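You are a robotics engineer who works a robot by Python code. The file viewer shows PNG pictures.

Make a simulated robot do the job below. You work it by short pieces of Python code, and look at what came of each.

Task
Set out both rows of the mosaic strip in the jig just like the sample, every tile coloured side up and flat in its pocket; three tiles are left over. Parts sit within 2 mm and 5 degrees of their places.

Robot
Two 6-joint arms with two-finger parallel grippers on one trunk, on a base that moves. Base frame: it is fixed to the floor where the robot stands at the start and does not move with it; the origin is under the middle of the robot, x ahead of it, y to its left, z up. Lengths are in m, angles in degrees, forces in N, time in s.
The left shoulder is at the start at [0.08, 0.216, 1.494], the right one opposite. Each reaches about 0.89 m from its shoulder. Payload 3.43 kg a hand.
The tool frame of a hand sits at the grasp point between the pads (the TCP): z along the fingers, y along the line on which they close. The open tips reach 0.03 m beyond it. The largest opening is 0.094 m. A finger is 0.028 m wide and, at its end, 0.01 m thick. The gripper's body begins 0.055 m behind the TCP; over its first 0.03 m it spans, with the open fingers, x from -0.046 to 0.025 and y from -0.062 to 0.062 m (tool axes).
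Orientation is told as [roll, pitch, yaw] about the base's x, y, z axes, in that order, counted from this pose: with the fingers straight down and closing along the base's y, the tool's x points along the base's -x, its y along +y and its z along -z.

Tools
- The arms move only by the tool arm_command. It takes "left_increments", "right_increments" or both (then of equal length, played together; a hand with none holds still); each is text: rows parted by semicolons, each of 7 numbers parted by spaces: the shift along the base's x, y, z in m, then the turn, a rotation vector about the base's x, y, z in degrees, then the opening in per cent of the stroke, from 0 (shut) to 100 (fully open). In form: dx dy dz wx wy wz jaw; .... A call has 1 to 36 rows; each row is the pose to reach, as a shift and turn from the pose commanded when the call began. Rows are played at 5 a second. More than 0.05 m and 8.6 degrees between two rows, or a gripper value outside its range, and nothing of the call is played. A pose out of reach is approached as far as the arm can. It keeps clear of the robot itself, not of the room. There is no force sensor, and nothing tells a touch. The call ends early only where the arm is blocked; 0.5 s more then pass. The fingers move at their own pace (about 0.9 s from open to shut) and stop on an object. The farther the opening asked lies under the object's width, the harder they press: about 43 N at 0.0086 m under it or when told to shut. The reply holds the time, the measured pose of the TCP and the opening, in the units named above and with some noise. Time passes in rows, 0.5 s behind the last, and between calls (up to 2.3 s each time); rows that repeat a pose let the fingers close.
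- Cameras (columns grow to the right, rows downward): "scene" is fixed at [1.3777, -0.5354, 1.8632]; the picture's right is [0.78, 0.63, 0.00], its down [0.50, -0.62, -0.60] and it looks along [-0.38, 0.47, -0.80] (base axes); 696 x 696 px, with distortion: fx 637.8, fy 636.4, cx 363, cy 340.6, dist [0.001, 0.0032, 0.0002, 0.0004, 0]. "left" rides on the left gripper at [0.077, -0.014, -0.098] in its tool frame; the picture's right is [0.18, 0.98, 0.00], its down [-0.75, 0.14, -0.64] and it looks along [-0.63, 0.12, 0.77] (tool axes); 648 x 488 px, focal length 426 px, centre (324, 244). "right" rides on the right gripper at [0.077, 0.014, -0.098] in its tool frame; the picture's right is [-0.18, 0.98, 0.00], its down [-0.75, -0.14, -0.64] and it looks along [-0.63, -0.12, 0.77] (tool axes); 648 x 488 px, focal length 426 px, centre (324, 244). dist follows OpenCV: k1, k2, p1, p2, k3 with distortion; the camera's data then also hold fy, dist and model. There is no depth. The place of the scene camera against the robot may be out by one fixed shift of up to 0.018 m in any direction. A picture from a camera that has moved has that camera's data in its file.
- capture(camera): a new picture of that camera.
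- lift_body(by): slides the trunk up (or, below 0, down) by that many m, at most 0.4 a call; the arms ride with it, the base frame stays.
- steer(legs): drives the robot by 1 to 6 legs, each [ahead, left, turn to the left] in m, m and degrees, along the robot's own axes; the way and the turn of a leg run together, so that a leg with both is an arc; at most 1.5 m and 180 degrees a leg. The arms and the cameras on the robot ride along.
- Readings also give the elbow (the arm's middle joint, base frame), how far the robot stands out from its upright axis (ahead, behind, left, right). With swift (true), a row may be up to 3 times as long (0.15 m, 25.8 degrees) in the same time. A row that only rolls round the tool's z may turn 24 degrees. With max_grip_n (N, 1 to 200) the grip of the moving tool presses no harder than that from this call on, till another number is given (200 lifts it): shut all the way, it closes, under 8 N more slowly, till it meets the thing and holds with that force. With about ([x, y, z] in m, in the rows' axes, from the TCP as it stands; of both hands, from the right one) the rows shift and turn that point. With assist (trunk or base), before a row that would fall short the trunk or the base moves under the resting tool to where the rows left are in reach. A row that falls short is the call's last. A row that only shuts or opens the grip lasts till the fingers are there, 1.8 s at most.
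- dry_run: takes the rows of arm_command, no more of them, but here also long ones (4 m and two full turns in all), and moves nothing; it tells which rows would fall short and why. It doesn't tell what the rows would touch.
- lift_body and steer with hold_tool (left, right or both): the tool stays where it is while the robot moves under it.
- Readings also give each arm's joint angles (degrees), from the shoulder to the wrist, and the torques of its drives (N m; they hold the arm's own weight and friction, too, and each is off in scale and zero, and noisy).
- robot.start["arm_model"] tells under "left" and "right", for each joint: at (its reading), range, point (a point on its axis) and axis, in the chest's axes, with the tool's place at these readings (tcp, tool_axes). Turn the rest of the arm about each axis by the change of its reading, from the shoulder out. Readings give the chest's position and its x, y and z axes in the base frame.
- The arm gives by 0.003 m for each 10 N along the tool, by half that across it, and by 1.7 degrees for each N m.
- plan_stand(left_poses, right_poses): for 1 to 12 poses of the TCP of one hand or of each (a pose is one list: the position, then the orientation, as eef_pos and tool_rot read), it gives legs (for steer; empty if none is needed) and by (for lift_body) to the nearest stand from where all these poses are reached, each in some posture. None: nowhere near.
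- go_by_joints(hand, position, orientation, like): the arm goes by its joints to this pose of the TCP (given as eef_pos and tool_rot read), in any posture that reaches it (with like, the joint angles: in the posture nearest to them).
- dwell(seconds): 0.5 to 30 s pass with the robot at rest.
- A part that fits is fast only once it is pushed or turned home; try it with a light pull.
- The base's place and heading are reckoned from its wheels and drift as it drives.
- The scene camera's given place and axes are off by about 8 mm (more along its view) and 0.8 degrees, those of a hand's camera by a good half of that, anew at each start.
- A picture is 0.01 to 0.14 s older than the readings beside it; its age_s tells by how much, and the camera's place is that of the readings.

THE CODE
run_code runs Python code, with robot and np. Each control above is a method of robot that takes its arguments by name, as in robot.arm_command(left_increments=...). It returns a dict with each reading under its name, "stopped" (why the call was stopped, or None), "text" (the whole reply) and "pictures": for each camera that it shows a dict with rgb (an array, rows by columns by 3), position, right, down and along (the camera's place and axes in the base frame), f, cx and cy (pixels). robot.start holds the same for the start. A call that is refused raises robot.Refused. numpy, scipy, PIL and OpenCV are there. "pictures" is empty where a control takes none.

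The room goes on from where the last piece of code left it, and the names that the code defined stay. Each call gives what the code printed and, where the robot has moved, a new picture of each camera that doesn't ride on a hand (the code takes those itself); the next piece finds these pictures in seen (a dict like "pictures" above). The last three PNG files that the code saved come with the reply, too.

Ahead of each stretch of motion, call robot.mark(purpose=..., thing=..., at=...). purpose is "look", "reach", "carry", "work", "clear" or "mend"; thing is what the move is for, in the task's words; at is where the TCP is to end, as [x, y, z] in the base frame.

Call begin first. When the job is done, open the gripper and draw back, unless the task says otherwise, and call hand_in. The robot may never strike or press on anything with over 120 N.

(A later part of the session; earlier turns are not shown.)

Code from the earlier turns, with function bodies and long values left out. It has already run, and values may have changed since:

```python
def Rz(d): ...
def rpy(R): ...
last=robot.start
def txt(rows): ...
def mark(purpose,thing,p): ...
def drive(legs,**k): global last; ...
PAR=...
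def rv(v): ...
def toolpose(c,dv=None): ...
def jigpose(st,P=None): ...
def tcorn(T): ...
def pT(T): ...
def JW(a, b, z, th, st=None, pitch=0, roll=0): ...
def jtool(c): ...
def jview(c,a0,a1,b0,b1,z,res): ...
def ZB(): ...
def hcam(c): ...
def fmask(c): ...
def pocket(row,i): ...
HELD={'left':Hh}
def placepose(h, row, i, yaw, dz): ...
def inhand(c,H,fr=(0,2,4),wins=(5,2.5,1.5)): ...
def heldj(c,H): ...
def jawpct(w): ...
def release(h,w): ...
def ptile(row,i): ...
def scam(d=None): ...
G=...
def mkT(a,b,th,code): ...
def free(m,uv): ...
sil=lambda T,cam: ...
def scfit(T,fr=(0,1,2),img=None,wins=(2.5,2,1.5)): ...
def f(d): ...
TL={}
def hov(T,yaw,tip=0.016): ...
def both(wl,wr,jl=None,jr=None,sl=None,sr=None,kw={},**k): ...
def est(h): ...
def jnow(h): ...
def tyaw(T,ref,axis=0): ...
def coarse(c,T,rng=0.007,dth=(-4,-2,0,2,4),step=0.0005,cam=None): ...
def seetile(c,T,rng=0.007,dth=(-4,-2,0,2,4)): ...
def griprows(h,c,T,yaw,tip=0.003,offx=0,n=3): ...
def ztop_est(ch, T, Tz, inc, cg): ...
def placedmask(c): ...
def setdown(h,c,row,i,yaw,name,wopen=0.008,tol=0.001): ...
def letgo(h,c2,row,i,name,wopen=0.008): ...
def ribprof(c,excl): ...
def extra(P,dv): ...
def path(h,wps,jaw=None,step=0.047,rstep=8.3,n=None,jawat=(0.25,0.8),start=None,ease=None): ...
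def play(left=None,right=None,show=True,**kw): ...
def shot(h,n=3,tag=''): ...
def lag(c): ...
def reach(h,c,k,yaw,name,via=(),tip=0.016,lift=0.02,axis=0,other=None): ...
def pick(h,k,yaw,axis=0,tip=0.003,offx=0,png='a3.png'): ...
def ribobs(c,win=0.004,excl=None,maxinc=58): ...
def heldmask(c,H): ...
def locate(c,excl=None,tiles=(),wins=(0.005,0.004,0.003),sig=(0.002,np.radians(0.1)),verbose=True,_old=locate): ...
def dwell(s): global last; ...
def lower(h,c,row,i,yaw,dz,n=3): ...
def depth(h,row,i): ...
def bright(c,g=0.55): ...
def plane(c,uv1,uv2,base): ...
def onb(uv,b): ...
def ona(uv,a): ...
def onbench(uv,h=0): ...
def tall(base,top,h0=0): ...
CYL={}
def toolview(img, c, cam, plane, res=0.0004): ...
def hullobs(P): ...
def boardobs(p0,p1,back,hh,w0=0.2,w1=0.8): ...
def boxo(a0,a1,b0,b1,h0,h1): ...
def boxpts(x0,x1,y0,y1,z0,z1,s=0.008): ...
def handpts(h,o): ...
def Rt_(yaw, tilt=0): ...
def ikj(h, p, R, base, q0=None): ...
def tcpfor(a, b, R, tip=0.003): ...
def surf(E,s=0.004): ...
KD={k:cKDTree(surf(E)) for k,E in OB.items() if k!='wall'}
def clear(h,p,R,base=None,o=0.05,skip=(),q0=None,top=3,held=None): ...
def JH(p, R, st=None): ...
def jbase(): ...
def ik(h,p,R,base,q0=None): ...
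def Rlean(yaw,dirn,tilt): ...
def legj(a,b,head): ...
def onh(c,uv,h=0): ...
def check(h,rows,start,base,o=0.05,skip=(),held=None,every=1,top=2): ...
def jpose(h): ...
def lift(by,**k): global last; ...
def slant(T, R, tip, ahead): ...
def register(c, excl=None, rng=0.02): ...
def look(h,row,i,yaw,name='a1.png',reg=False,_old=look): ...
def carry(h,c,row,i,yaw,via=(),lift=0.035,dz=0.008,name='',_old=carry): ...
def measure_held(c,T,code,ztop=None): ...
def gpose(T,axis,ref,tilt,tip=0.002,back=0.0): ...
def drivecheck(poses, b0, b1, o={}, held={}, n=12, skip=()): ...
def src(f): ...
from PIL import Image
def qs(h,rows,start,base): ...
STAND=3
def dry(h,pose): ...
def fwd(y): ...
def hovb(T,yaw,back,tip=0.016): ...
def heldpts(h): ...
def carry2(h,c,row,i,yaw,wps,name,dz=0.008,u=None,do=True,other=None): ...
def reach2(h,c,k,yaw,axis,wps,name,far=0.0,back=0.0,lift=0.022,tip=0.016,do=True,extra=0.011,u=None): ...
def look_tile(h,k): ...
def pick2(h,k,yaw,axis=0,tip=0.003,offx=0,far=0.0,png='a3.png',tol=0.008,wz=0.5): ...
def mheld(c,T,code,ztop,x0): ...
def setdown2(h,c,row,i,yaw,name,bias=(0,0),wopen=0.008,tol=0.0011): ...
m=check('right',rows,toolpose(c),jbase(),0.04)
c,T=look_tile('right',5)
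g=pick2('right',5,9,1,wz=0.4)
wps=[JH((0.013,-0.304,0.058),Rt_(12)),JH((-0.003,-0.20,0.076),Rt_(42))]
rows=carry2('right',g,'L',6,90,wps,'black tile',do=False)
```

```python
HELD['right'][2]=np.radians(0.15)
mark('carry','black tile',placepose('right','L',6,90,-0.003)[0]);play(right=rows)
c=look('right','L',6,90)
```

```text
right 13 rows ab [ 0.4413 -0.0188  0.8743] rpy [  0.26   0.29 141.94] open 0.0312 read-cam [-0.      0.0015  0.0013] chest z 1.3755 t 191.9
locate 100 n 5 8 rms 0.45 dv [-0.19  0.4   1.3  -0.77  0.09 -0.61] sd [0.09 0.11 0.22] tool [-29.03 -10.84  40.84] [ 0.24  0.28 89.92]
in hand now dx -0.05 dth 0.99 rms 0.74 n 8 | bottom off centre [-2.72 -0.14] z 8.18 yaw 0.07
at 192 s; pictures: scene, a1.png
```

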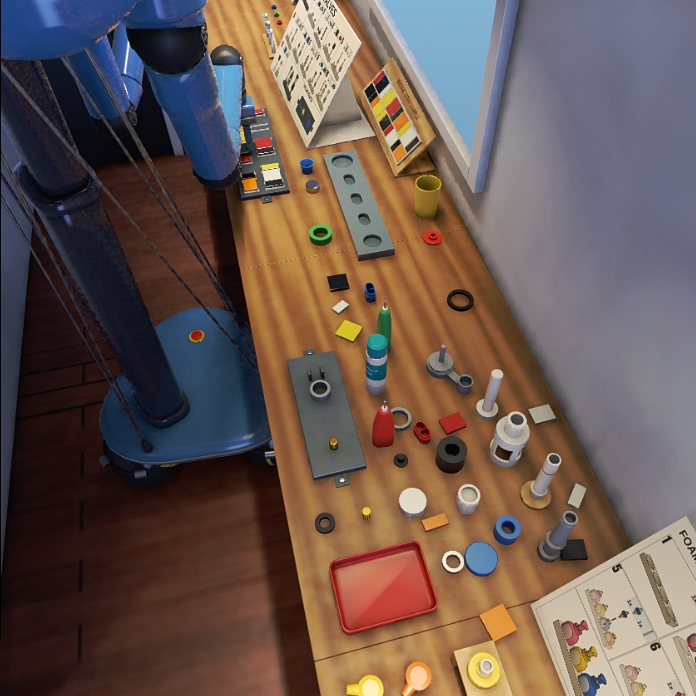

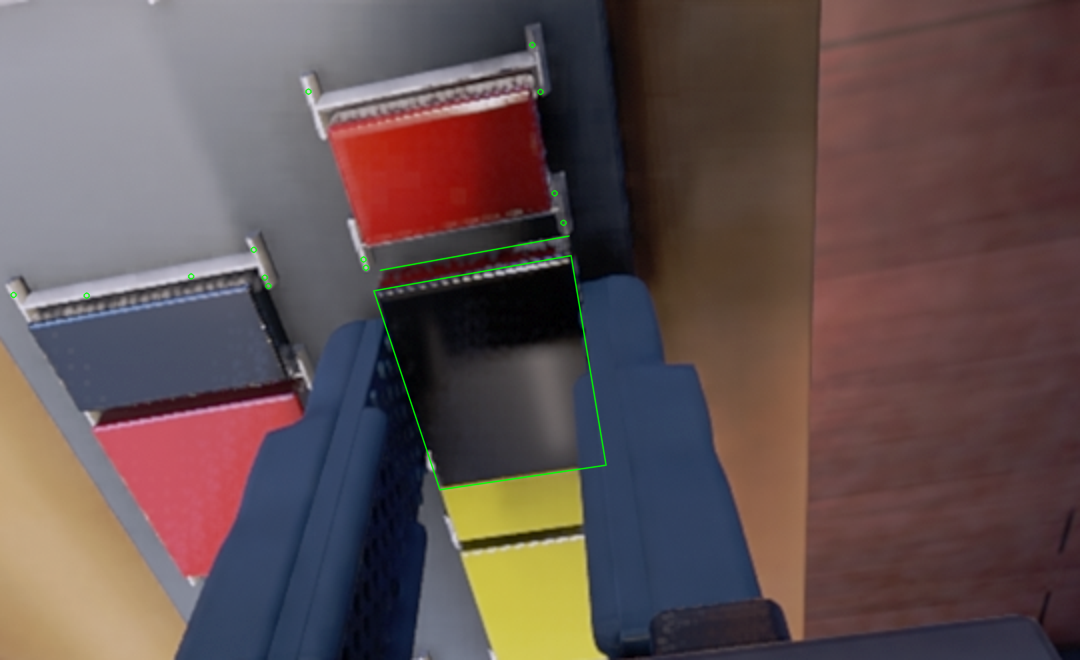

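```python
c,ok=setdown2('right',c,'L',6,90,'black tile',bias=(0.1,0.1))
```

```text
inc [ 0.0016  0.002  -0.0112  0.3661  0.0704 -0.0665  0.    ]
right 3 rows ab [ 0.4447 -0.018   0.8634] rpy [  0.07  -0.13 141.8 ] open 0.0312 read-cam [ 0.0011 -0.0001  0.0029] chest z 1.3747 t 192.8
locate 101 n 8 7 rms 0.21 dv [-0.25  0.28  0.35  2.03 -1.21  0.5 ] sd [0.07 0.07 0.15] tool [-26.09 -10.95  29.8 ] [-0.12 -0.17 89.85]
in hand now dx 0.23 dth -0.63 rms 0.34 n 9 | bottom off centre [0.42 0.02] z -2.87 yaw -0.0
right 1 rows ab [ 0.4449 -0.0182  0.8643] rpy [  0.02  -0.09 141.85] open 0.0391 read-cam [0.0002 0.0008 0.0001] chest z 1.3746 t 193.6
locate 102 n 7 5 rms 0.18 dv [-0.09 -0.13 -0.35  1.    0.79  1.04] sd [0.07 0.08 0.15] tool [-26.04 -10.88  28.62] [-0.05 -0.19 89.92]
set: off [-0.    0.29] 0.56 rms 0.13 4
at 194 s; pictures: scene, a1.png, a2.png
```

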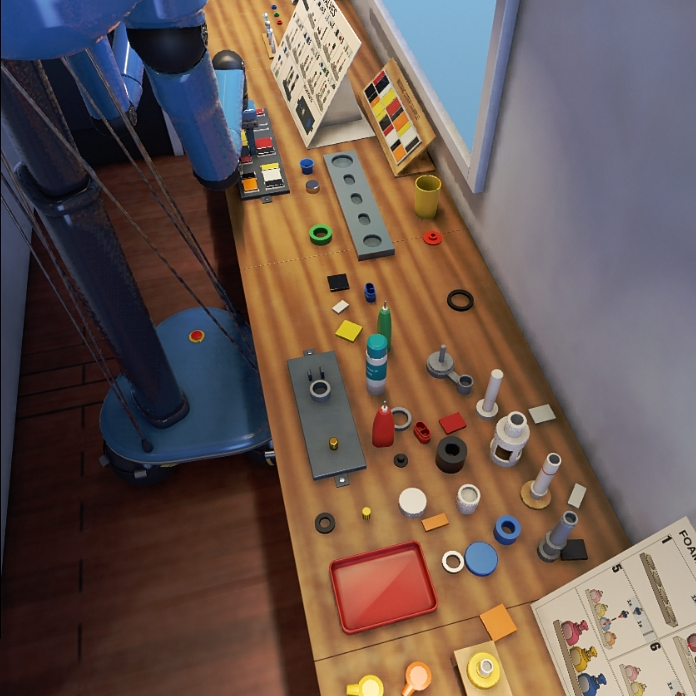

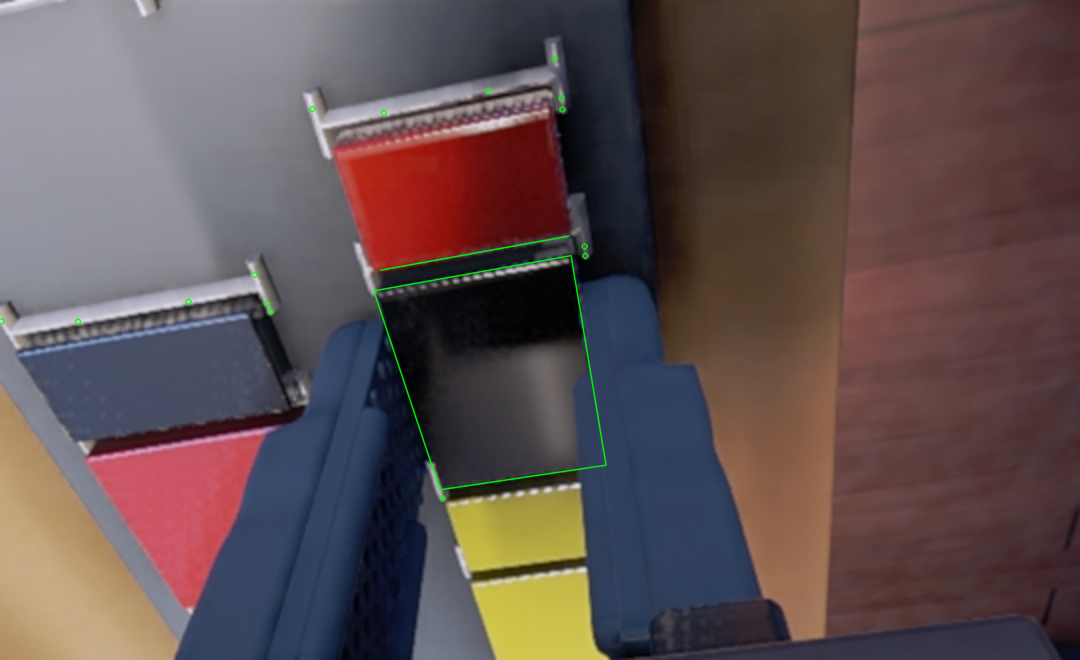

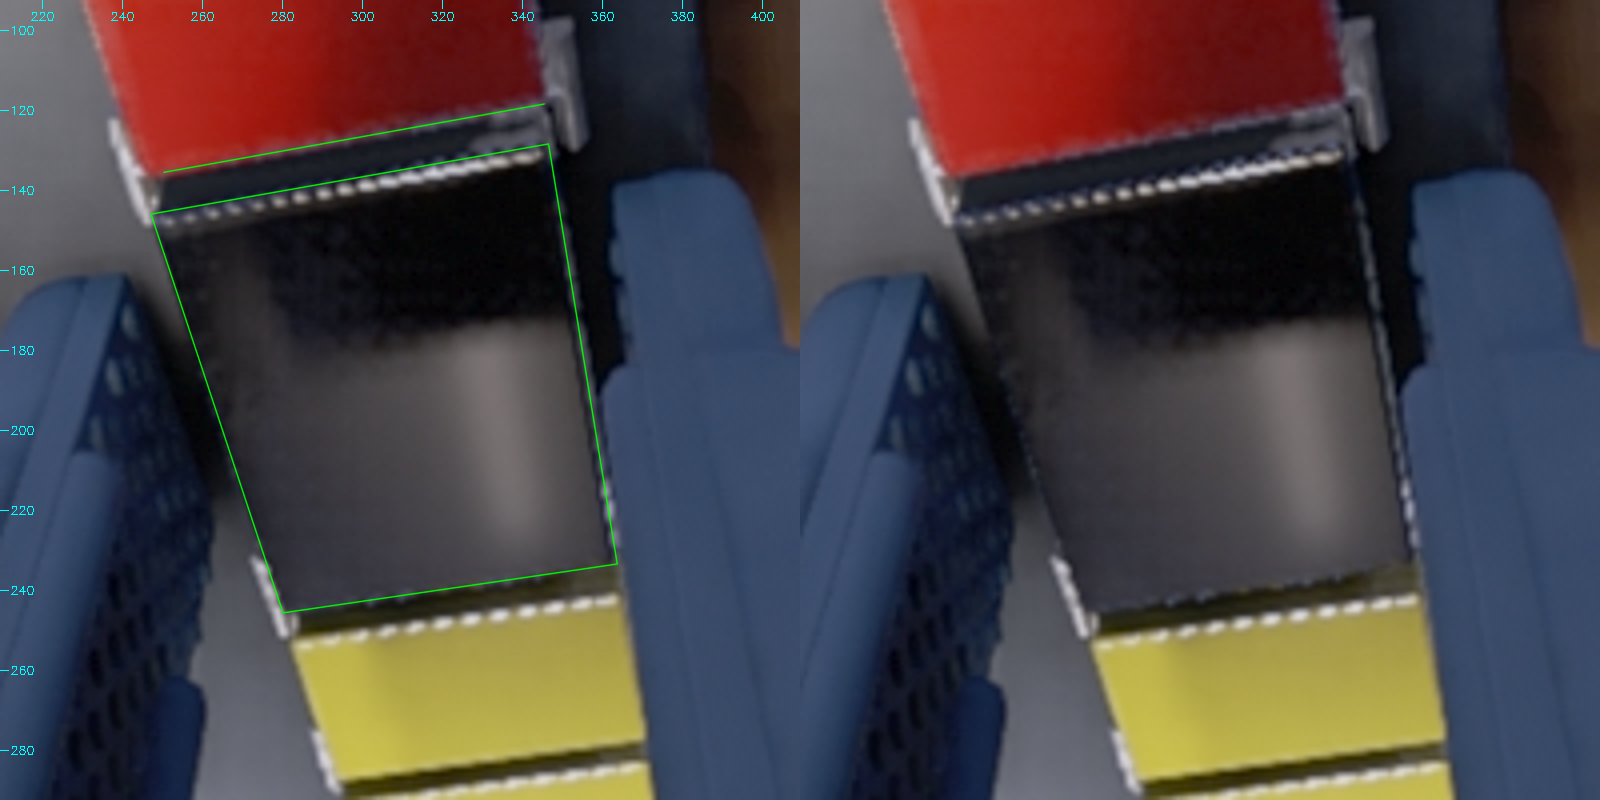

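```python
cL6=c
ims=[robot.capture(camera='scene')['pictures']['scene']['rgb'].astype(float) for _ in range(8)]
s=np.mean(ims,0).astype(np.uint8)
Image.fromarray(s[350:696,420:696]).resize((276*5,346*5),Image.BICUBIC).save('a1.png')
for k,v in CYL.items(): print(k,np.round(v,4))
for k in(18,19,20,23,7,9): print(k,pT(TL[k]),G[k][3])
from scipy.spatial import HalfspaceIntersection
for k in('board2','wedge2'): print(k,KD[k].data.min(0).round(3),KD[k].data.max(0).round(3))
```

```text
post1 [0.133 0.479 0.085 0.012]
cup [ 0.3712 -0.3297  0.0815  0.032 ]
green [ 0.1634 -0.7024  0.1489  0.018 ]
glue [ 0.1235 -0.7888  0.1482  0.018 ]
redbottle [ 0.1056 -0.9047  0.1421  0.022 ]
pin [ 0.2579 -0.775   0.0728  0.008 ]
whitepost [ 0.3138 -0.8864  0.1178  0.012 ]
valve [ 0.3114 -0.9866  0.1284  0.018 ]
ringpost [ 0.3333 -1.0687  0.1358  0.013 ]
greytube [ 0.3132 -1.1668  0.1451  0.013 ]
blackcyl [ 0.2129 -0.9715  0.0488  0.027 ]
bluecyl [ 0.2585 -1.122   0.0375  0.02  ]
whitecyl [ 0.2123 -1.0564  0.0439  0.018 ]
bluefun [ 0.1234 -0.1084  0.0247  0.018 ]
post2 [0.133 0.528 0.085 0.012]
post3 [0.133 0.579 0.085 0.012]
valvebody [ 0.311 -0.987  0.095  0.028]
ringbase [ 0.333 -1.069  0.008  0.026]
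postbase [ 0.314 -0.886  0.01   0.02 ]
tubebase [ 0.313 -1.167  0.045  0.018]
pinbase [ 0.258 -0.775  0.02   0.026]
pinside [ 0.285 -0.835  0.025  0.016]
ybottle [ 0.155 -1.31   0.09   0.03 ]
bluecap [ 0.172 -0.57   0.04   0.016]
ring2 [ 0.015 -0.78   0.04   0.024]
pin2 [ 0.015 -0.895  0.04   0.01 ]
bluehandle [0.2902 0.7087 0.155  0.018 ]
18 a 403.1 b -923.8 th 2.46 ztop -7.31 size 41.43 x 31.41 x 7.23 BL
19 a 397.7 b -1088.6 th 45.00 ztop -7.31 size 41.43 x 18.93 x 7.23 BN
20 a 350.3 b -1171.3 th -12.43 ztop -7.31 size 41.43 x 31.41 x 7.23 BL
23 a 191.6 b -1246.2 th 10.10 ztop -7.31 size 41.43 x 41.43 x 7.23 BB
7 a 112.8 b -506.1 th -1.79 ztop -7.31 size 41.43 x 41.43 x 7.23 BB
9 a 104.3 b -642.5 th 47.56 ztop -7.31 size 41.43 x 41.43 x 7.23 BB
board2 [ 0.245 -1.656 -0.   ] [ 0.41  -1.233  0.266]
wedge2 [ 0.246 -1.581 -0.   ] [ 0.43  -1.309  0.266]
at 194 s; pictures: a1.png
```

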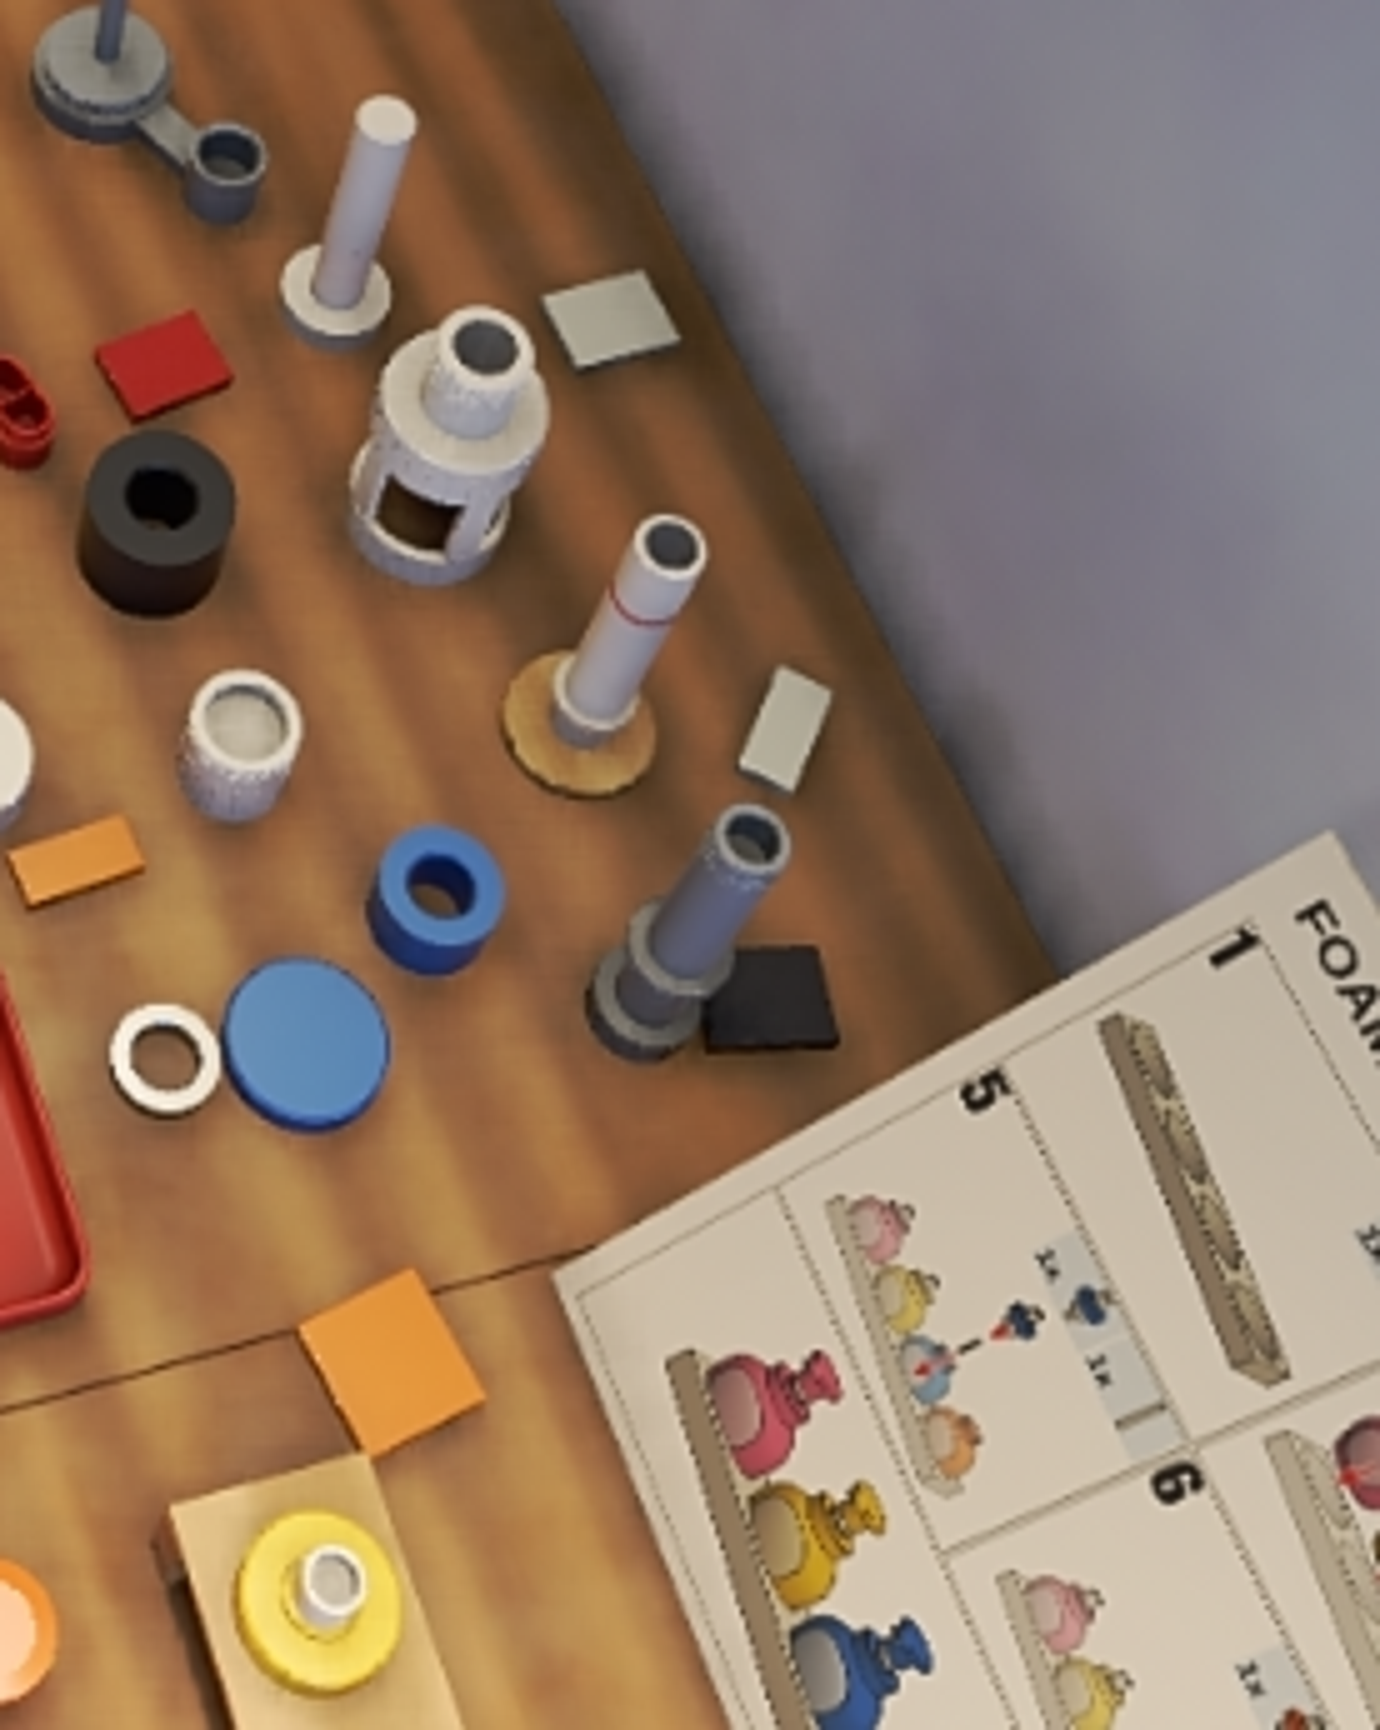

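```python
CYL0=dict(CYL)
CYL['whitepost']=(0.3138,-0.8864,0.1178,0.0095);CYL['valve']=(0.3114,-0.9866,0.1284,0.0145);CYL['valvebody']=(0.311,-0.987,0.095,0.027)
CYL['ringpost']=(0.3333,-1.0687,0.1358,0.0105);CYL['greytube']=(0.3132,-1.1668,0.1451,0.011)
del CYL['tubebase'];CYL['tubebase']=(0.313,-1.167,0.012,0.0175);CYL['tubemid']=(0.313,-1.167,0.05,0.0155)
from scipy.optimize import minimize
def gp(T,axis,ref,x,tip=0.003):
    dpsi,tilt,back,dy=x;y=tyaw(T,ref,axis)+dpsi;R=Rt_(y,tilt);f=fwd(y);l=fwd(y+90)
    return tcpfor(*(T[:2]-f*back*1e-3+l*dy*1e-3),R,tip),R
def opt(h,k,axis,ref,bnds,skip=(),n=400,seed=0):
    T=TL[k];rng=np.random.default_rng(seed);lo,hi=np.array(bnds,float).T
    def f(x):
        x=np.clip(x,lo,hi);p,R=gp(T,axis,ref,x);o=T[4+axis]+0.009+2e-3*abs(x[3])+0.028*abs(np.sin(np.radians(x[0])))
        res,_,_=clear(h,p,R,None,o,skip,top=4);return res
    sc=lambda x:-(lambda r:r[0][0]+0.15*r[1][0]+0.05*r[2][0])(f(x))+0.03*abs(x[0])+0.05*abs(x[3])+0.01*abs(x[1])
    X=lo+(hi-lo)*rng.random((n,4));S=np.array([sc(x) for x in X]);x=X[S.argmin()];s=S.min()
    for it in range(300):
        y=np.clip(x+(hi-lo)*rng.normal(size=4)*0.08,lo,hi);t=sc(y)
        if t<=s: x,s=y,t
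    print(h,k,'axis',axis,'ref',ref,'skip',bool(skip),'dpsi,tilt,back,dy',x.round(1),f(x));return x
TB=('greytube','tubebase','tubemid')
import time;t0=time.time()
for h in('left','right'):
    opt(h,18,1,2,[(-10,10),(0,30),(0,8),(-8,8)])
    opt(h,18,1,2,[(0,0),(0,30),(0,8),(0,0)],n=100)
    opt(h,19,0,-45,[(-12,12),(0,35),(-4,10),(-8,8)])
    opt(h,19,1,45,[(-15,15),(0,45),(-5,22),(-10,10)])
    opt(h,19,1,45,[(-15,15),(0,45),(-5,22),(-10,10)],skip=TB)
print(time.time()-t0)
```

```text
left 18 axis 1 ref 2 skip False dpsi,tilt,back,dy [-3.  11.9  5.4  5.1] [(20, 'valvebody', 'body'), (20, 'whitepost', 'cam'), (21, 'wall', 'box'), (23, 'valve', 'cam')]
left 18 axis 1 ref 2 skip False dpsi,tilt,back,dy [ 0.  10.7  8.   0. ] [(13, 'valve', 'cam'), (14, 'valvebody', 'cam'), (21, 'wall', 'box'), (23, 'whitepost', 'body')]
left 19 axis 0 ref -45 skip False dpsi,tilt,back,dy [-2.3  3.   8.7 -6. ] [(8, 'ringpost', 'body'), (9, 'wall', 'body'), (10, 'ringbase', 'fingers'), (11, 'valve', 'cam')]
left 19 axis 1 ref 45 skip False dpsi,tilt,back,dy [ 9.6 17.2 12.1 -6. ] [(11, 'ringbase', 'fingers'), (12, 'board2', 'cam'), (12, 'ringpost', 'body'), (12, 'wall', 'body')]
left 19 axis 1 ref 45 skip True dpsi,tilt,back,dy [ 7.7 18.1 10.6 -7.4] [(11, 'ringbase', 'fingers'), (12, 'ringpost', 'body'), (12, 'wall', 'body'), (13, 'board2', 'cam')]
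right 18 axis 1 ref 2 skip False dpsi,tilt,back,dy [ 3.9 13.5  4.2 -5.5] [(18, 'whitepost', 'cam'), (20, 'valvebody', 'body'), (20, 'wall', 'box'), (24, 'valve', 'body')]
right 18 axis 1 ref 2 skip False dpsi,tilt,back,dy [ 0.  16.4  5.4  0. ] [(12, 'valvebody', 'body'), (12, 'whitepost', 'cam'), (15, 'valve', 'body'), (27, 'wall', 'box')]
right 19 axis 0 ref -45 skip False dpsi,tilt,back,dy [ 7.9  0.   9.7 -4. ] [(10, 'wall', 'body'), (11, 'ringpost', 'cam'), (11, 'valve', 'cam'), (15, 'ringbase', 'fingers')]
right 19 axis 1 ref 45 skip False dpsi,tilt,back,dy [-15.    0.    4.1   3.1] [(6, 'ringbase', 'fingers'), (6, 'ringpost', 'body'), (6, 'wall', 'box'), (19, 'greytube', 'cam')]
right 19 axis 1 ref 45 skip True dpsi,tilt,back,dy [ 7.9 19.2 20.5 -9.7] [(11, 'ringbase', 'fingers'), (15, 'board2', 'cam'), (15, 'ringpost', 'body'), (15, 'wall', 'fingers')]
12.747060537338257
at 194 s; pictures: none, as the robot has not moved
```

```python
for h in('left','right'):
    opt(h,20,1,-12,[(-20,20),(-15,5),(-24,0),(-12,12)],n=600)
    opt(h,20,1,-12,[(-8,8),(-15,5),(-24,0),(-6,6)],n=400)
    opt(h,20,1,-12,[(0,0),(0,0),(-8,8),(0,0)],skip=TB,n=30)
    for ax,ref in((1,10),(0,100),(0,-80)):
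        p,R=gp(TL[23],ax,ref,(0,0,0,0));print(h,23,ref,clear(h,p,R,None,0.052)[0])
cam=scam();print(cam['position'])
for uv in[(0,696),(150,696),(300,696)]:
    d=cam['along']+cam['right']*(uv[0]-363)/637.8+cam['down']*(uv[1]-340.6)/636.4
    t=(-0.835-cam['position'][2])/d[2];print(uv,(cam['position']+t*d).round(3))
```

```text
left 20 axis 1 ref -12 skip False dpsi,tilt,back,dy [ 20.   -6.9  -2.5 -11.8] [(11, 'greytube', 'bracket'), (12, 'board2', 'body'), (12, 'tubebase', 'fingers'), (14, 'tubemid', 'fingers')]
left 20 axis 1 ref -12 skip False dpsi,tilt,back,dy [ 7.4 -5.5  0.  -0.6] [(1, 'greytube', 'bracket'), (14, 'tubebase', 'fingers'), (16, 'board2', 'body'), (16, 'tubemid', 'fingers')]
left 20 axis 1 ref -12 skip True dpsi,tilt,back,dy [ 0.   0.  -5.2  0. ] [(17, 'board2', 'body'), (42, 'ringpost', 'body'), (42, 'wall', 'box'), (43, 'ringbase', 'fingers')]
left 23 10 [(-2, 'ybottle', 'body'), (40, 'board2', 'fingers'), (49, 'wedge2', 'fingers')]
left 23 100 [(1, 'ybottle', 'body'), (23, 'board2', 'fingers'), (59, 'wedge2', 'fingers')]
left 23 -80 [(1, 'ybottle', 'body'), (23, 'board2', 'fingers'), (59, 'wedge2', 'fingers')]
right 20 axis 1 ref -12 skip False dpsi,tilt,back,dy [-20.   -2.7 -18.7  12. ] [(15, 'greytube', 'bracket'), (18, 'board2', 'wrist'), (21, 'wall', 'box'), (22, 'ringpost', 'cam')]
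right 20 axis 1 ref -12 skip False dpsi,tilt,back,dy [ -8.   -4.4 -10.    6. ] [(5, 'greytube', 'bracket'), (18, 'tubebase', 'fingers'), (20, 'board2', 'wrist'), (20, 'tubemid', 'fingers')]
right 20 axis 1 ref -12 skip True dpsi,tilt,back,dy [ 0.   0.  -5.2  0. ] [(17, 'board2', 'body'), (42, 'ringpost', 'body'), (42, 'wall', 'box'), (43, 'ringbase', 'fingers')]
right 23 10 [(-2, 'ybottle', 'body'), (40, 'board2', 'fingers'), (49, 'wedge2', 'fingers')]
right 23 100 [(1, 'ybottle', 'body'), (23, 'board2', 'fingers'), (59, 'wedge2', 'fingers')]
right 23 -80 [(1, 'ybottle', 'body'), (23, 'board2', 'fingers'), (59, 'wedge2', 'fingers')]
[-0.0612 -1.4311  1.023 ]
(0, 696) [-0.913 -0.948 -0.835]
(150, 696) [-0.538 -1.044 -0.835]
(300, 696) [-0.164 -1.139 -0.835]
at 194 s; pictures: none, as the robot has not moved
```

```python
C1=(-0.292,-1.17,-4,jbase()[3])
def rel(pose,b0,b1):
    Rr=Rz(b1[2]-b0[2]);return Rr@(np.array(pose[0],float)-[b0[0],b0[1],0])+[b1[0],b1[1],b1[3]-b0[3]],Rr@pose[1]
p,R=gp(TL[20],1,-12,(0,0,0,0));print('20',clear('left',p,R,C1,0.042,TB))
Rtube=Rt_(15,40)
print('tube',clear('right',(0.3132,-1.1668,0.115),Rtube,C1,0.045,TB))
print('tube aside',clear('right',(0.10,-1.225,0.175),Rtube,C1,0.022,TB))
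p,R=gp(TL[23],1,10,(0,0,0,0));print('23',clear('right',p,R,C1,0.052))
trR=((0.03,-1.245,0.195),Rtube);trL=((0.0,-0.99,0.125),Rt_(-12,18))
print(clear('right',*trR,C1,0.045),clear('left',*trL,C1,0.042))
jb=jbase();pR=rel(trR,C1,jb);pL=rel(trL,C1,jb);print(pR[0],rpy(pR[1]),pL[0],rpy(pL[1]))
mid=(-0.325,-0.70,11,jb[3])
drivecheck({'left':pL,'right':pR},jb,mid);drivecheck({'left':rel(trL,C1,mid),'right':rel(trR,C1,mid)},mid,C1,n=20)
p,R=jtool(cL6)
wr=[JW(p[0],p[1],p[2]+0.022,90),JH((p[0]+0.012,p[1]-0.045,0.10),Rt_(80,10)),JH(*pR)]
pl,Rl=jpose('left');wl=[JH((-0.12,0.16,0.11),Rt_(30,14)),JH(*pL)]
L=path('left',wl,jawpct(0.0425));Rr=path('right',wr,jawpct(0.048),start=toolpose(cL6));n=max(len(L),len(Rr))
L=path('left',wl,jawpct(0.0425),n=n);Rr=path('right',wr,jawpct(0.048),start=toolpose(cL6),n=n)
print(np.c_[qs('left',L,est('left'),jb),qs('right',Rr,toolpose(cL6),jb)])
print(robot.dry_run(left_increments=txt(L),right_increments=txt(Rr))['text'])
```

```text
20 ([(17, 'board2', 'body'), (40, 'ringpost', 'body'), (41, 'ringbase', 'fingers')], array([-17.,  44.,   0.,  38.,   0., -82.,   9.]), np.float64(0.0))
tube ([(26, 'board2', 'fingers'), (47, 'ringpost', 'fingers'), (58, 'bluecyl', 'fingers')], array([-29.,  17.,   0.,  90.,  -7., -67.,  10.]), np.float64(0.0))
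tube aside ([(71, 'ybottle', 'fingers'), (182, 'bluecyl', 'fingers'), (182, 'board2', 'fingers')], array([-37., -13.,   0., 136., -12., -84.,  15.]), np.float64(0.0))
23 ([(-2, 'ybottle', 'body'), (40, 'board2', 'fingers'), (49, 'wedge2', 'fingers')], array([ -23.,   14.,    0.,   87.,    0., -101.,    9.]), np.float64(0.0))
([(111, 'ybottle', 'fingers'), (225, 'bench', 'arm'), (244, 'whitecyl', 'fingers')], array([-45., -24.,   0., 147., -16., -86.,  21.]), np.float64(0.001)) ([(74, 'redbottle', 'fingers'), (75, 'pin2', 'fingers'), (163, 'ring2', 'fingers')], array([ -3., -34.,   0., 146.,   2., -95.,  -5.]), np.float64(0.0))
[ 0.0329 -0.1933  0.195 ] [  0.     -40.      44.5305] [-0.1189  0.0138  0.125 ] [ -0.     -18.      17.5305]
left ((193, 'bluefun', 'fingers'), np.float64(0.27), array([-0.099, -0.112,  0.125]), array([-0.285, -0.4  ]), np.float64(0.0)) end (243, 'bluecap', 'fingers') [-0.09  -0.451  0.125] max base a -0.284
right ((99, 'glue', 'fingers'), np.float64(1.0), array([ 0.005, -0.689,  0.195]), array([-0.325, -0.7  ]), np.float64(0.001)) end (99, 'glue', 'fingers') [ 0.005 -0.689  0.195] max base a -0.284
left ((52, 'ring2', 'fingers'), np.float64(0.68), array([-0.013, -0.817,  0.125]), array([-0.289, -1.021]), np.float64(0.0)) end (72, 'pin2', 'fingers') [ 0.    -0.99   0.125] max base a -0.289
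right ((37, 'redbottle', 'fingers'), np.float64(0.37), array([ 0.031, -0.893,  0.195]), array([-0.299, -0.872]), np.float64(0.001)) end (110, 'ybottle', 'fingers') [ 0.03  -1.245  0.195] max base a -0.289
[[-182  257   94   46   -5    0  121    4 -107  -22    0  -26  -11   64  -52   15    0   91    0 -106  -12    0]
 [-165  233   98   42   -8    0  125    5 -106  -22    0  -23  -24   83  -51   12    0   99    0 -107   -9    0]
 [-147  205  103   37  -11    0  128    5 -106  -22    0  -15  -54   99  -49    5    0  110    1 -106   -5    0]
 [-130  178  107   32  -14    0  131    6 -105  -22    0   -8  -77  115  -48    0    0  119   -1 -105   -2    0]
 [-116  152  111   27  -16    0  133    6 -104  -21    0    0 -100  132  -47   -4    0  126   -3 -102    2    0]
 [-108  123  115   21  -19    0  136    5 -103  -18    0    7 -123  148  -47   -9    0  132   -6 -100    6    0]
 [-107   91  118   15  -23    0  140    5 -101  -16    0   15 -146  164  -46  -14    0  138   -9  -96   11    0]
 [-110   56  122    8  -28    0  143    4  -99  -12    0   23 -168  178  -45  -19    0  143  -12  -92   15    0]
 [-115   29  124    2  -32    0  145    3  -96   -8    0   29 -184  189  -45  -22    0  146  -15  -88   19    0]
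 [-118   17  125   -2  -33    0  146    2  -95   -5    0   32 -192  194  -45  -24    0  147  -16  -87   21    0]
 [-119   14  125   -3  -34    0  146    2  -95   -5    0   33 -193  195  -45  -24    0  147  -16  -86   21    1]]
right hand would fall short: row 10, 11 (row 10: joint 3 at its end (1 is at the shoulder); short by 0.005 m and 1.0 degrees; the last pose is in reach with the trunk moved by 0.05 m; with assist the robot looks for a place from which the rows are in reach)
at 194 s; pictures: scene
```

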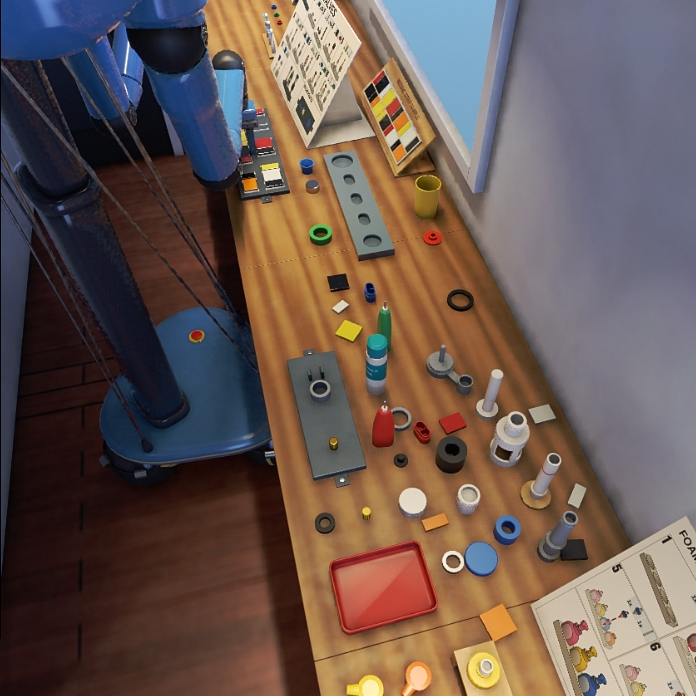

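```python
trR=((0.09,-1.228,0.225),Rt_(15,42));trL=((0.012,-1.0,0.115),Rt_(-12,13))
pR=rel(trR,C1,jb);pL=rel(trL,C1,jb);print(pR[0],rpy(pR[1]),pL[0],rpy(pL[1]))
drivecheck({'left':pL,'right':pR},jb,mid,n=20);drivecheck({'left':rel(trL,C1,mid),'right':rel(trR,C1,mid)},mid,C1,n=20)
wr=[JW(p[0],p[1],p[2]+0.022,90),JH((p[0]+0.016,p[1]-0.035,0.10),Rt_(80,10)),JH(*pR)]
wl=[JH((-0.12,0.16,0.105),Rt_(30,11)),JH(*pL)]
L=path('left',wl,jawpct(0.0425));Rr=path('right',wr,jawpct(0.045),start=toolpose(cL6));n=max(len(L),len(Rr))
L=path('left',wl,jawpct(0.0425),n=n);Rr=path('right',wr,jawpct(0.045),start=toolpose(cL6),n=n)
QL=qs('left',L,est('left'),jb);QR=qs('right',Rr,toolpose(cL6),jb);print(np.c_[QL,QR])
def handhand(L,sl,Rr,sr,base,ol=0.045,orr=0.045,hl=None,hr=None):
    from scipy.spatial.distance import cdist
    oo,Rj=jigpose(STAND);w=[];qq={'left':None,'right':None}
    for k in range(max(len(L),len(Rr))):
        S={}
        for h,rows,st,o,hd in(('left',L,sl,ol,hl),('right',Rr,sr,orr,hr)):
            r=rows[min(k,len(rows)-1)];p=Rj.T@(st[0]+r[:3]-oo)-[0,0,ZB()];R=Rj.T@rv(np.radians(r[3:6]))@st[1]
            P,rr,N=handpts(h,o);P=P[::3];rr=rr[::3];Pq,rq,Nq=handpts(h,o);m=rq>0;P=np.r_[P,Pq[m]];rr=np.r_[rr,rq[m]]
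            if hd is not None: P=np.r_[P,hd];rr=np.r_[rr,np.full(len(hd),0.015)]
            P=p+P@R.T;qq[h],e,J=ikj(h,p,R,base,qq[h]);t=np.linspace(0,1,12)[:,None]
            S[h]=(np.r_[P,J[5]+(J[3]-J[5])*t,J[3]+(J[1]-J[3])*t],np.r_[rr,[.047]*12,[.055]*12])
        d=cdist(S['left'][0],S['right'][0])-S['left'][1][:,None]-S['right'][1][None];w.append(round(d.min()*1e3))
    print('hand to hand',w);return min(w)
handhand(L,est('left'),Rr,toolpose(cL6),jb)
check('right',Rr,toolpose(cL6),jb,0.045)
print(robot.dry_run(left_increments=txt(L),right_increments=txt(Rr))['text'])
```

```text
[ 0.0767 -0.1489  0.225 ] [ -0.     -42.      44.5305] [-0.1035  0.011   0.115 ] [  0.     -13.      17.5305]
left ((177, 'bluefun', 'fingers'), np.float64(0.21), array([-0.088, -0.087,  0.115]), array([-0.284, -0.374]), np.float64(0.0)) end (228, 'bluecap', 'fingers') [-0.075 -0.457  0.115] max base a -0.284
right ((76, 'green', 'fingers'), np.float64(1.0), array([ 0.059, -0.657,  0.225]), array([-0.325, -0.7  ]), np.float64(0.0)) end (76, 'green', 'fingers') [ 0.059 -0.657  0.225] max base a -0.284
left ((43, 'ring2', 'fingers'), np.float64(0.63), array([-0.004, -0.798,  0.115]), array([-0.29 , -0.996]), np.float64(0.0)) end (68, 'redbottle', 'fingers') [ 0.012 -1.     0.115] max base a -0.289
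right ((46, 'glue', 'fingers'), np.float64(0.16), array([ 0.074, -0.746,  0.225]), array([-0.312, -0.773]), np.float64(0.0)) end (110, 'ybottle', 'fingers') [ 0.09  -1.228  0.225] max base a -0.289
[[-182  257   94   46   -5    0  121    4 -107  -22    0  -26  -11   64  -52   15    0   91    0 -107  -12    0]
 [-165  233   97   41   -8    0  124    4 -107  -22    0  -22  -22   83  -51   12    0   99    0 -107   -9    0]
 [-147  205  100   36  -10    0  127    4 -107  -22    0  -11  -45   99  -49    7    0  109    1 -106   -5    0]
 [-130  178  103   31  -12    0  130    4 -107  -21    0    3  -62  119  -47    3    0  116   -1 -104   -2    0]
 [-115  150  106   25  -14    0  132    4 -107  -20    0   16  -79  138  -46    0    0  123   -3 -102    1    0]
 [-105  121  108   19  -17    0  134    4 -106  -17    0   29  -96  158  -44   -4    0  129   -5 -100    4    0]
 [-101   88  111   12  -20    0  137    3 -105  -13    0   44 -112  179  -43   -6    0  134   -8  -98    7    0]
 [-100   53  113    5  -24    0  140    2 -103   -9    0   58 -129  200  -41   -9    0  139  -10  -95   11    0]
 [-102   26  114   -2  -27    0  141    1 -102   -4    0   70 -142  216  -39  -11    0  142  -12  -93   13    0]
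 [-103   14  115   -5  -28    0  142    1 -102   -2    0   75 -148  223  -39  -11    0  143  -13  -92   14    0]
 [-104   11  115   -6  -28    0  142    0 -101   -2    0   77 -149  225  -39  -11    0  144  -13  -92   14    0]]
hand to hand [157, 157, 165, 169, 172, 166, 157, 153, 155, 153, 153]
right worst (99, 'bluefun', 'fingers') (136, 'board1', 'fingers') row 3 of 11 [ 0.003 -0.062  0.119] | max ik err 0.0 | end (132, 'board1', 'fingers') [-39. -11.   0. 144. -13. -92.  14.]
every row is in reach
at 194 s; pictures: scene
```

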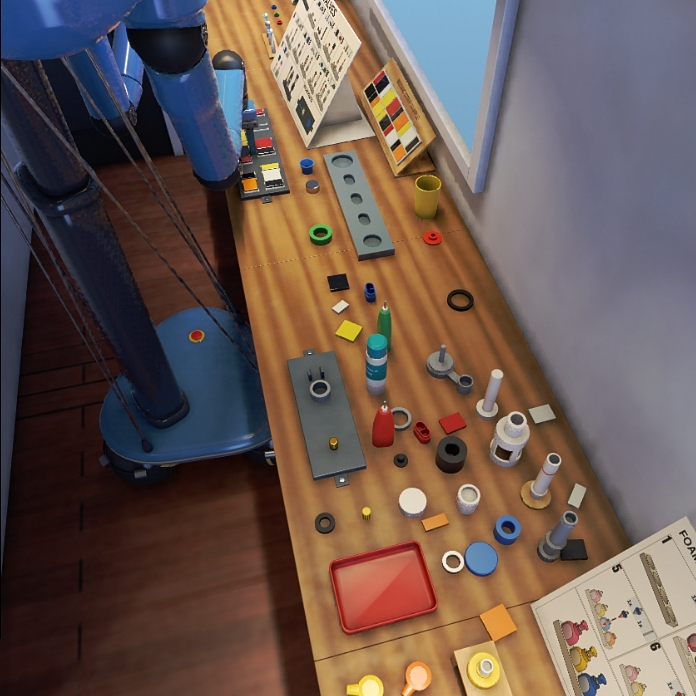

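```python
mark('clear','black tile',JH(*pR)[0])
play(L,Rr)
cl=shot('left');cr=shot('right')
Image.fromarray(np.hstack([cl['rgb'],cr['rgb']])).save('a2.png')
Image.fromarray(s[320:500,270:420]).resize((150*6,180*6),Image.BICUBIC).save('a1.png')
print(jbase(),jpose('left')[0],jpose('right')[0],last['stands out'])
```

```text
left 11 rows ab [0.3687 0.005  0.9338] rpy [  0.09 -12.89  69.85] open 0.0424 read-cam [-0.002   0.0011  0.0004] chest z 1.3746 t 196.5
right 11 rows ab [ 0.5463 -0.157   1.0435] rpy [ -0.02 -41.89  96.34] open 0.0475 read-cam [ 0.0016 -0.0017  0.0015] chest z 1.3746 t 196.5
(np.float64(-0.2844715246200368), np.float64(-0.28692802274990586), np.float64(25.530465308858744), np.float64(0.554306908967979)) [-0.1031  0.0118  0.114 ] [ 0.0775 -0.1491  0.2243] [0.425, 0.37, 0.377, 0.322]
at 197 s; pictures: scene, a2.png, a1.png
```

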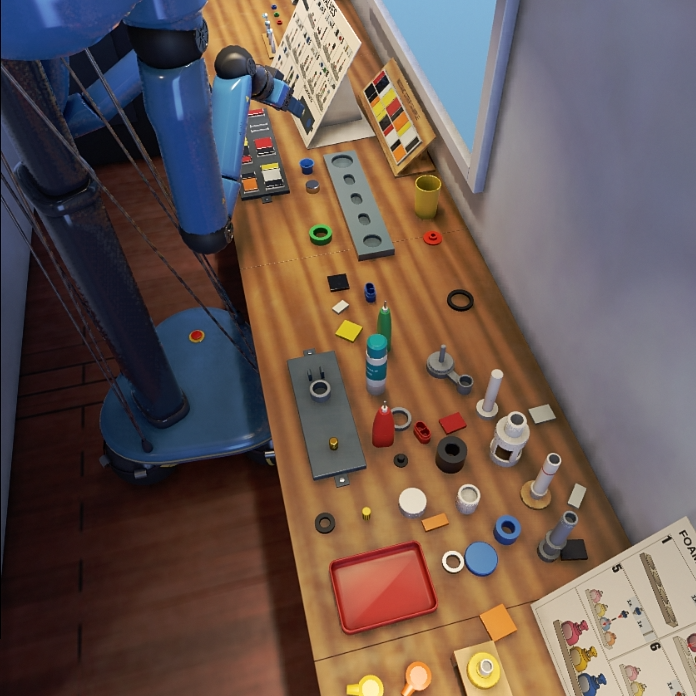

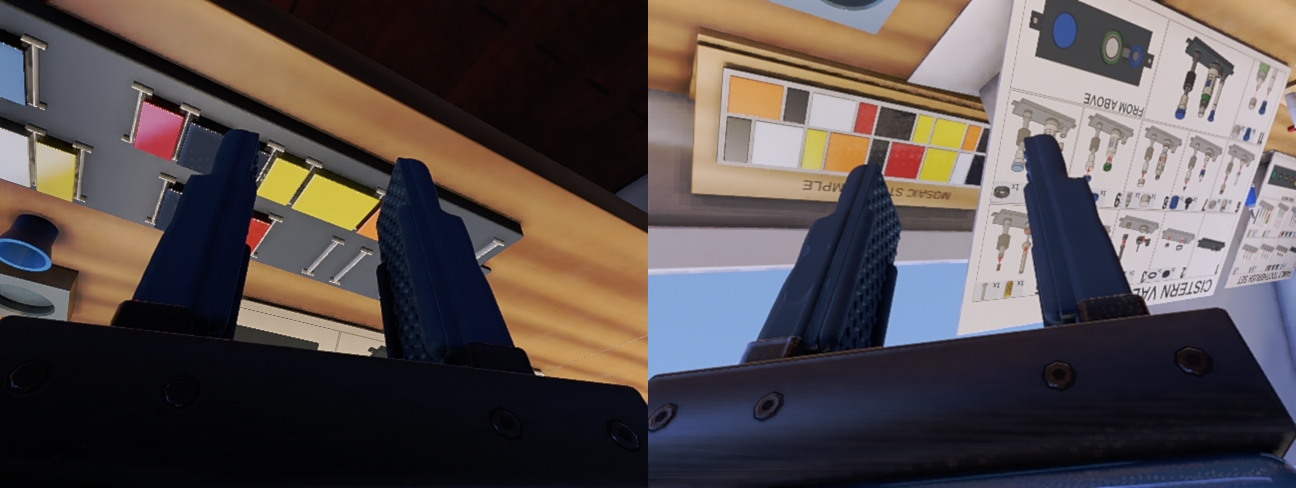

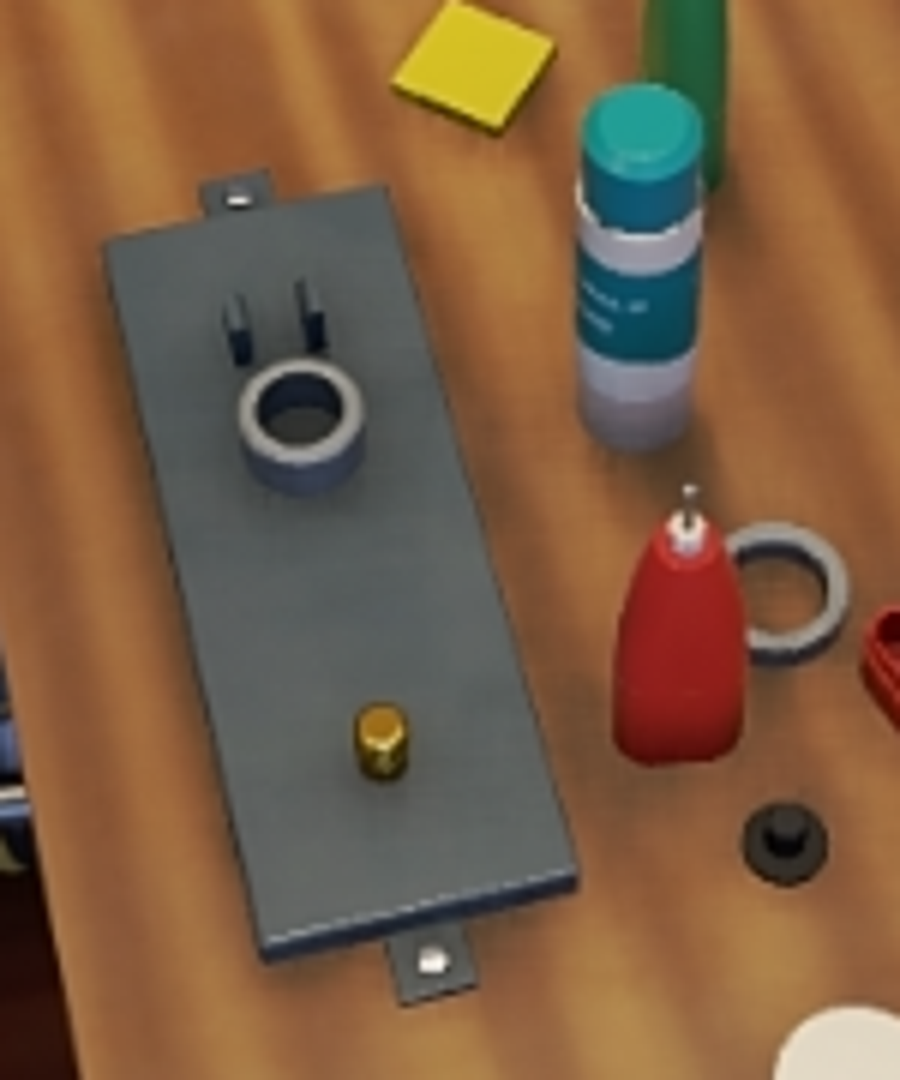

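```python
def leg2(b0,b1):
    d=Rz(-b0[2])[:2,:2]@(np.array(b1[:2])-b0[:2]);th=np.radians(b1[2]-b0[2])
    if abs(th)>1e-4: d=Rz(-np.degrees(th)/2)[:2,:2]@d*(th/2)/np.sin(th/2)
    return [float(d[0]),float(d[1]),float(np.degrees(th))]
jb=jbase();mid=(-0.335,-0.70,11,jb[3]);C1=(-0.297,-1.18,-4,jb[3])
legs=[leg2(jb,mid),leg2(mid,C1)];print(legs,legj(*mid[:3]))
mark('reach','black tile',JH(*trL)[0])
drive(legs)
PAR['J4']=PAR['J3'].copy();STAND=4
print(jbase())
cl=shot('left');cr=shot('right')
Image.fromarray(np.hstack([cl['rgb'],cr['rgb']])).resize((1944,732),Image.BICUBIC).save('a1.png')
```

```text
[[-0.17792253762399163, -0.3774338784841051, -14.530465308858744], [0.008650506221649158, -0.482802147704553, -14.999999999999998]] [-0.17848290841412845, -0.3775143733585836, -14.530465308858744]
stopped None base [1.0634, -0.5989, 48.8] chest ab [ 0.1593 -1.2103  1.3753] 48.555358667453895 t 203.2
(np.float64(-0.2890195273630454), np.float64(-1.2087040178399096), np.float64(-3.427629623127004), np.float64(0.554572515600216))
at 203 s; pictures: scene, a1.png
```

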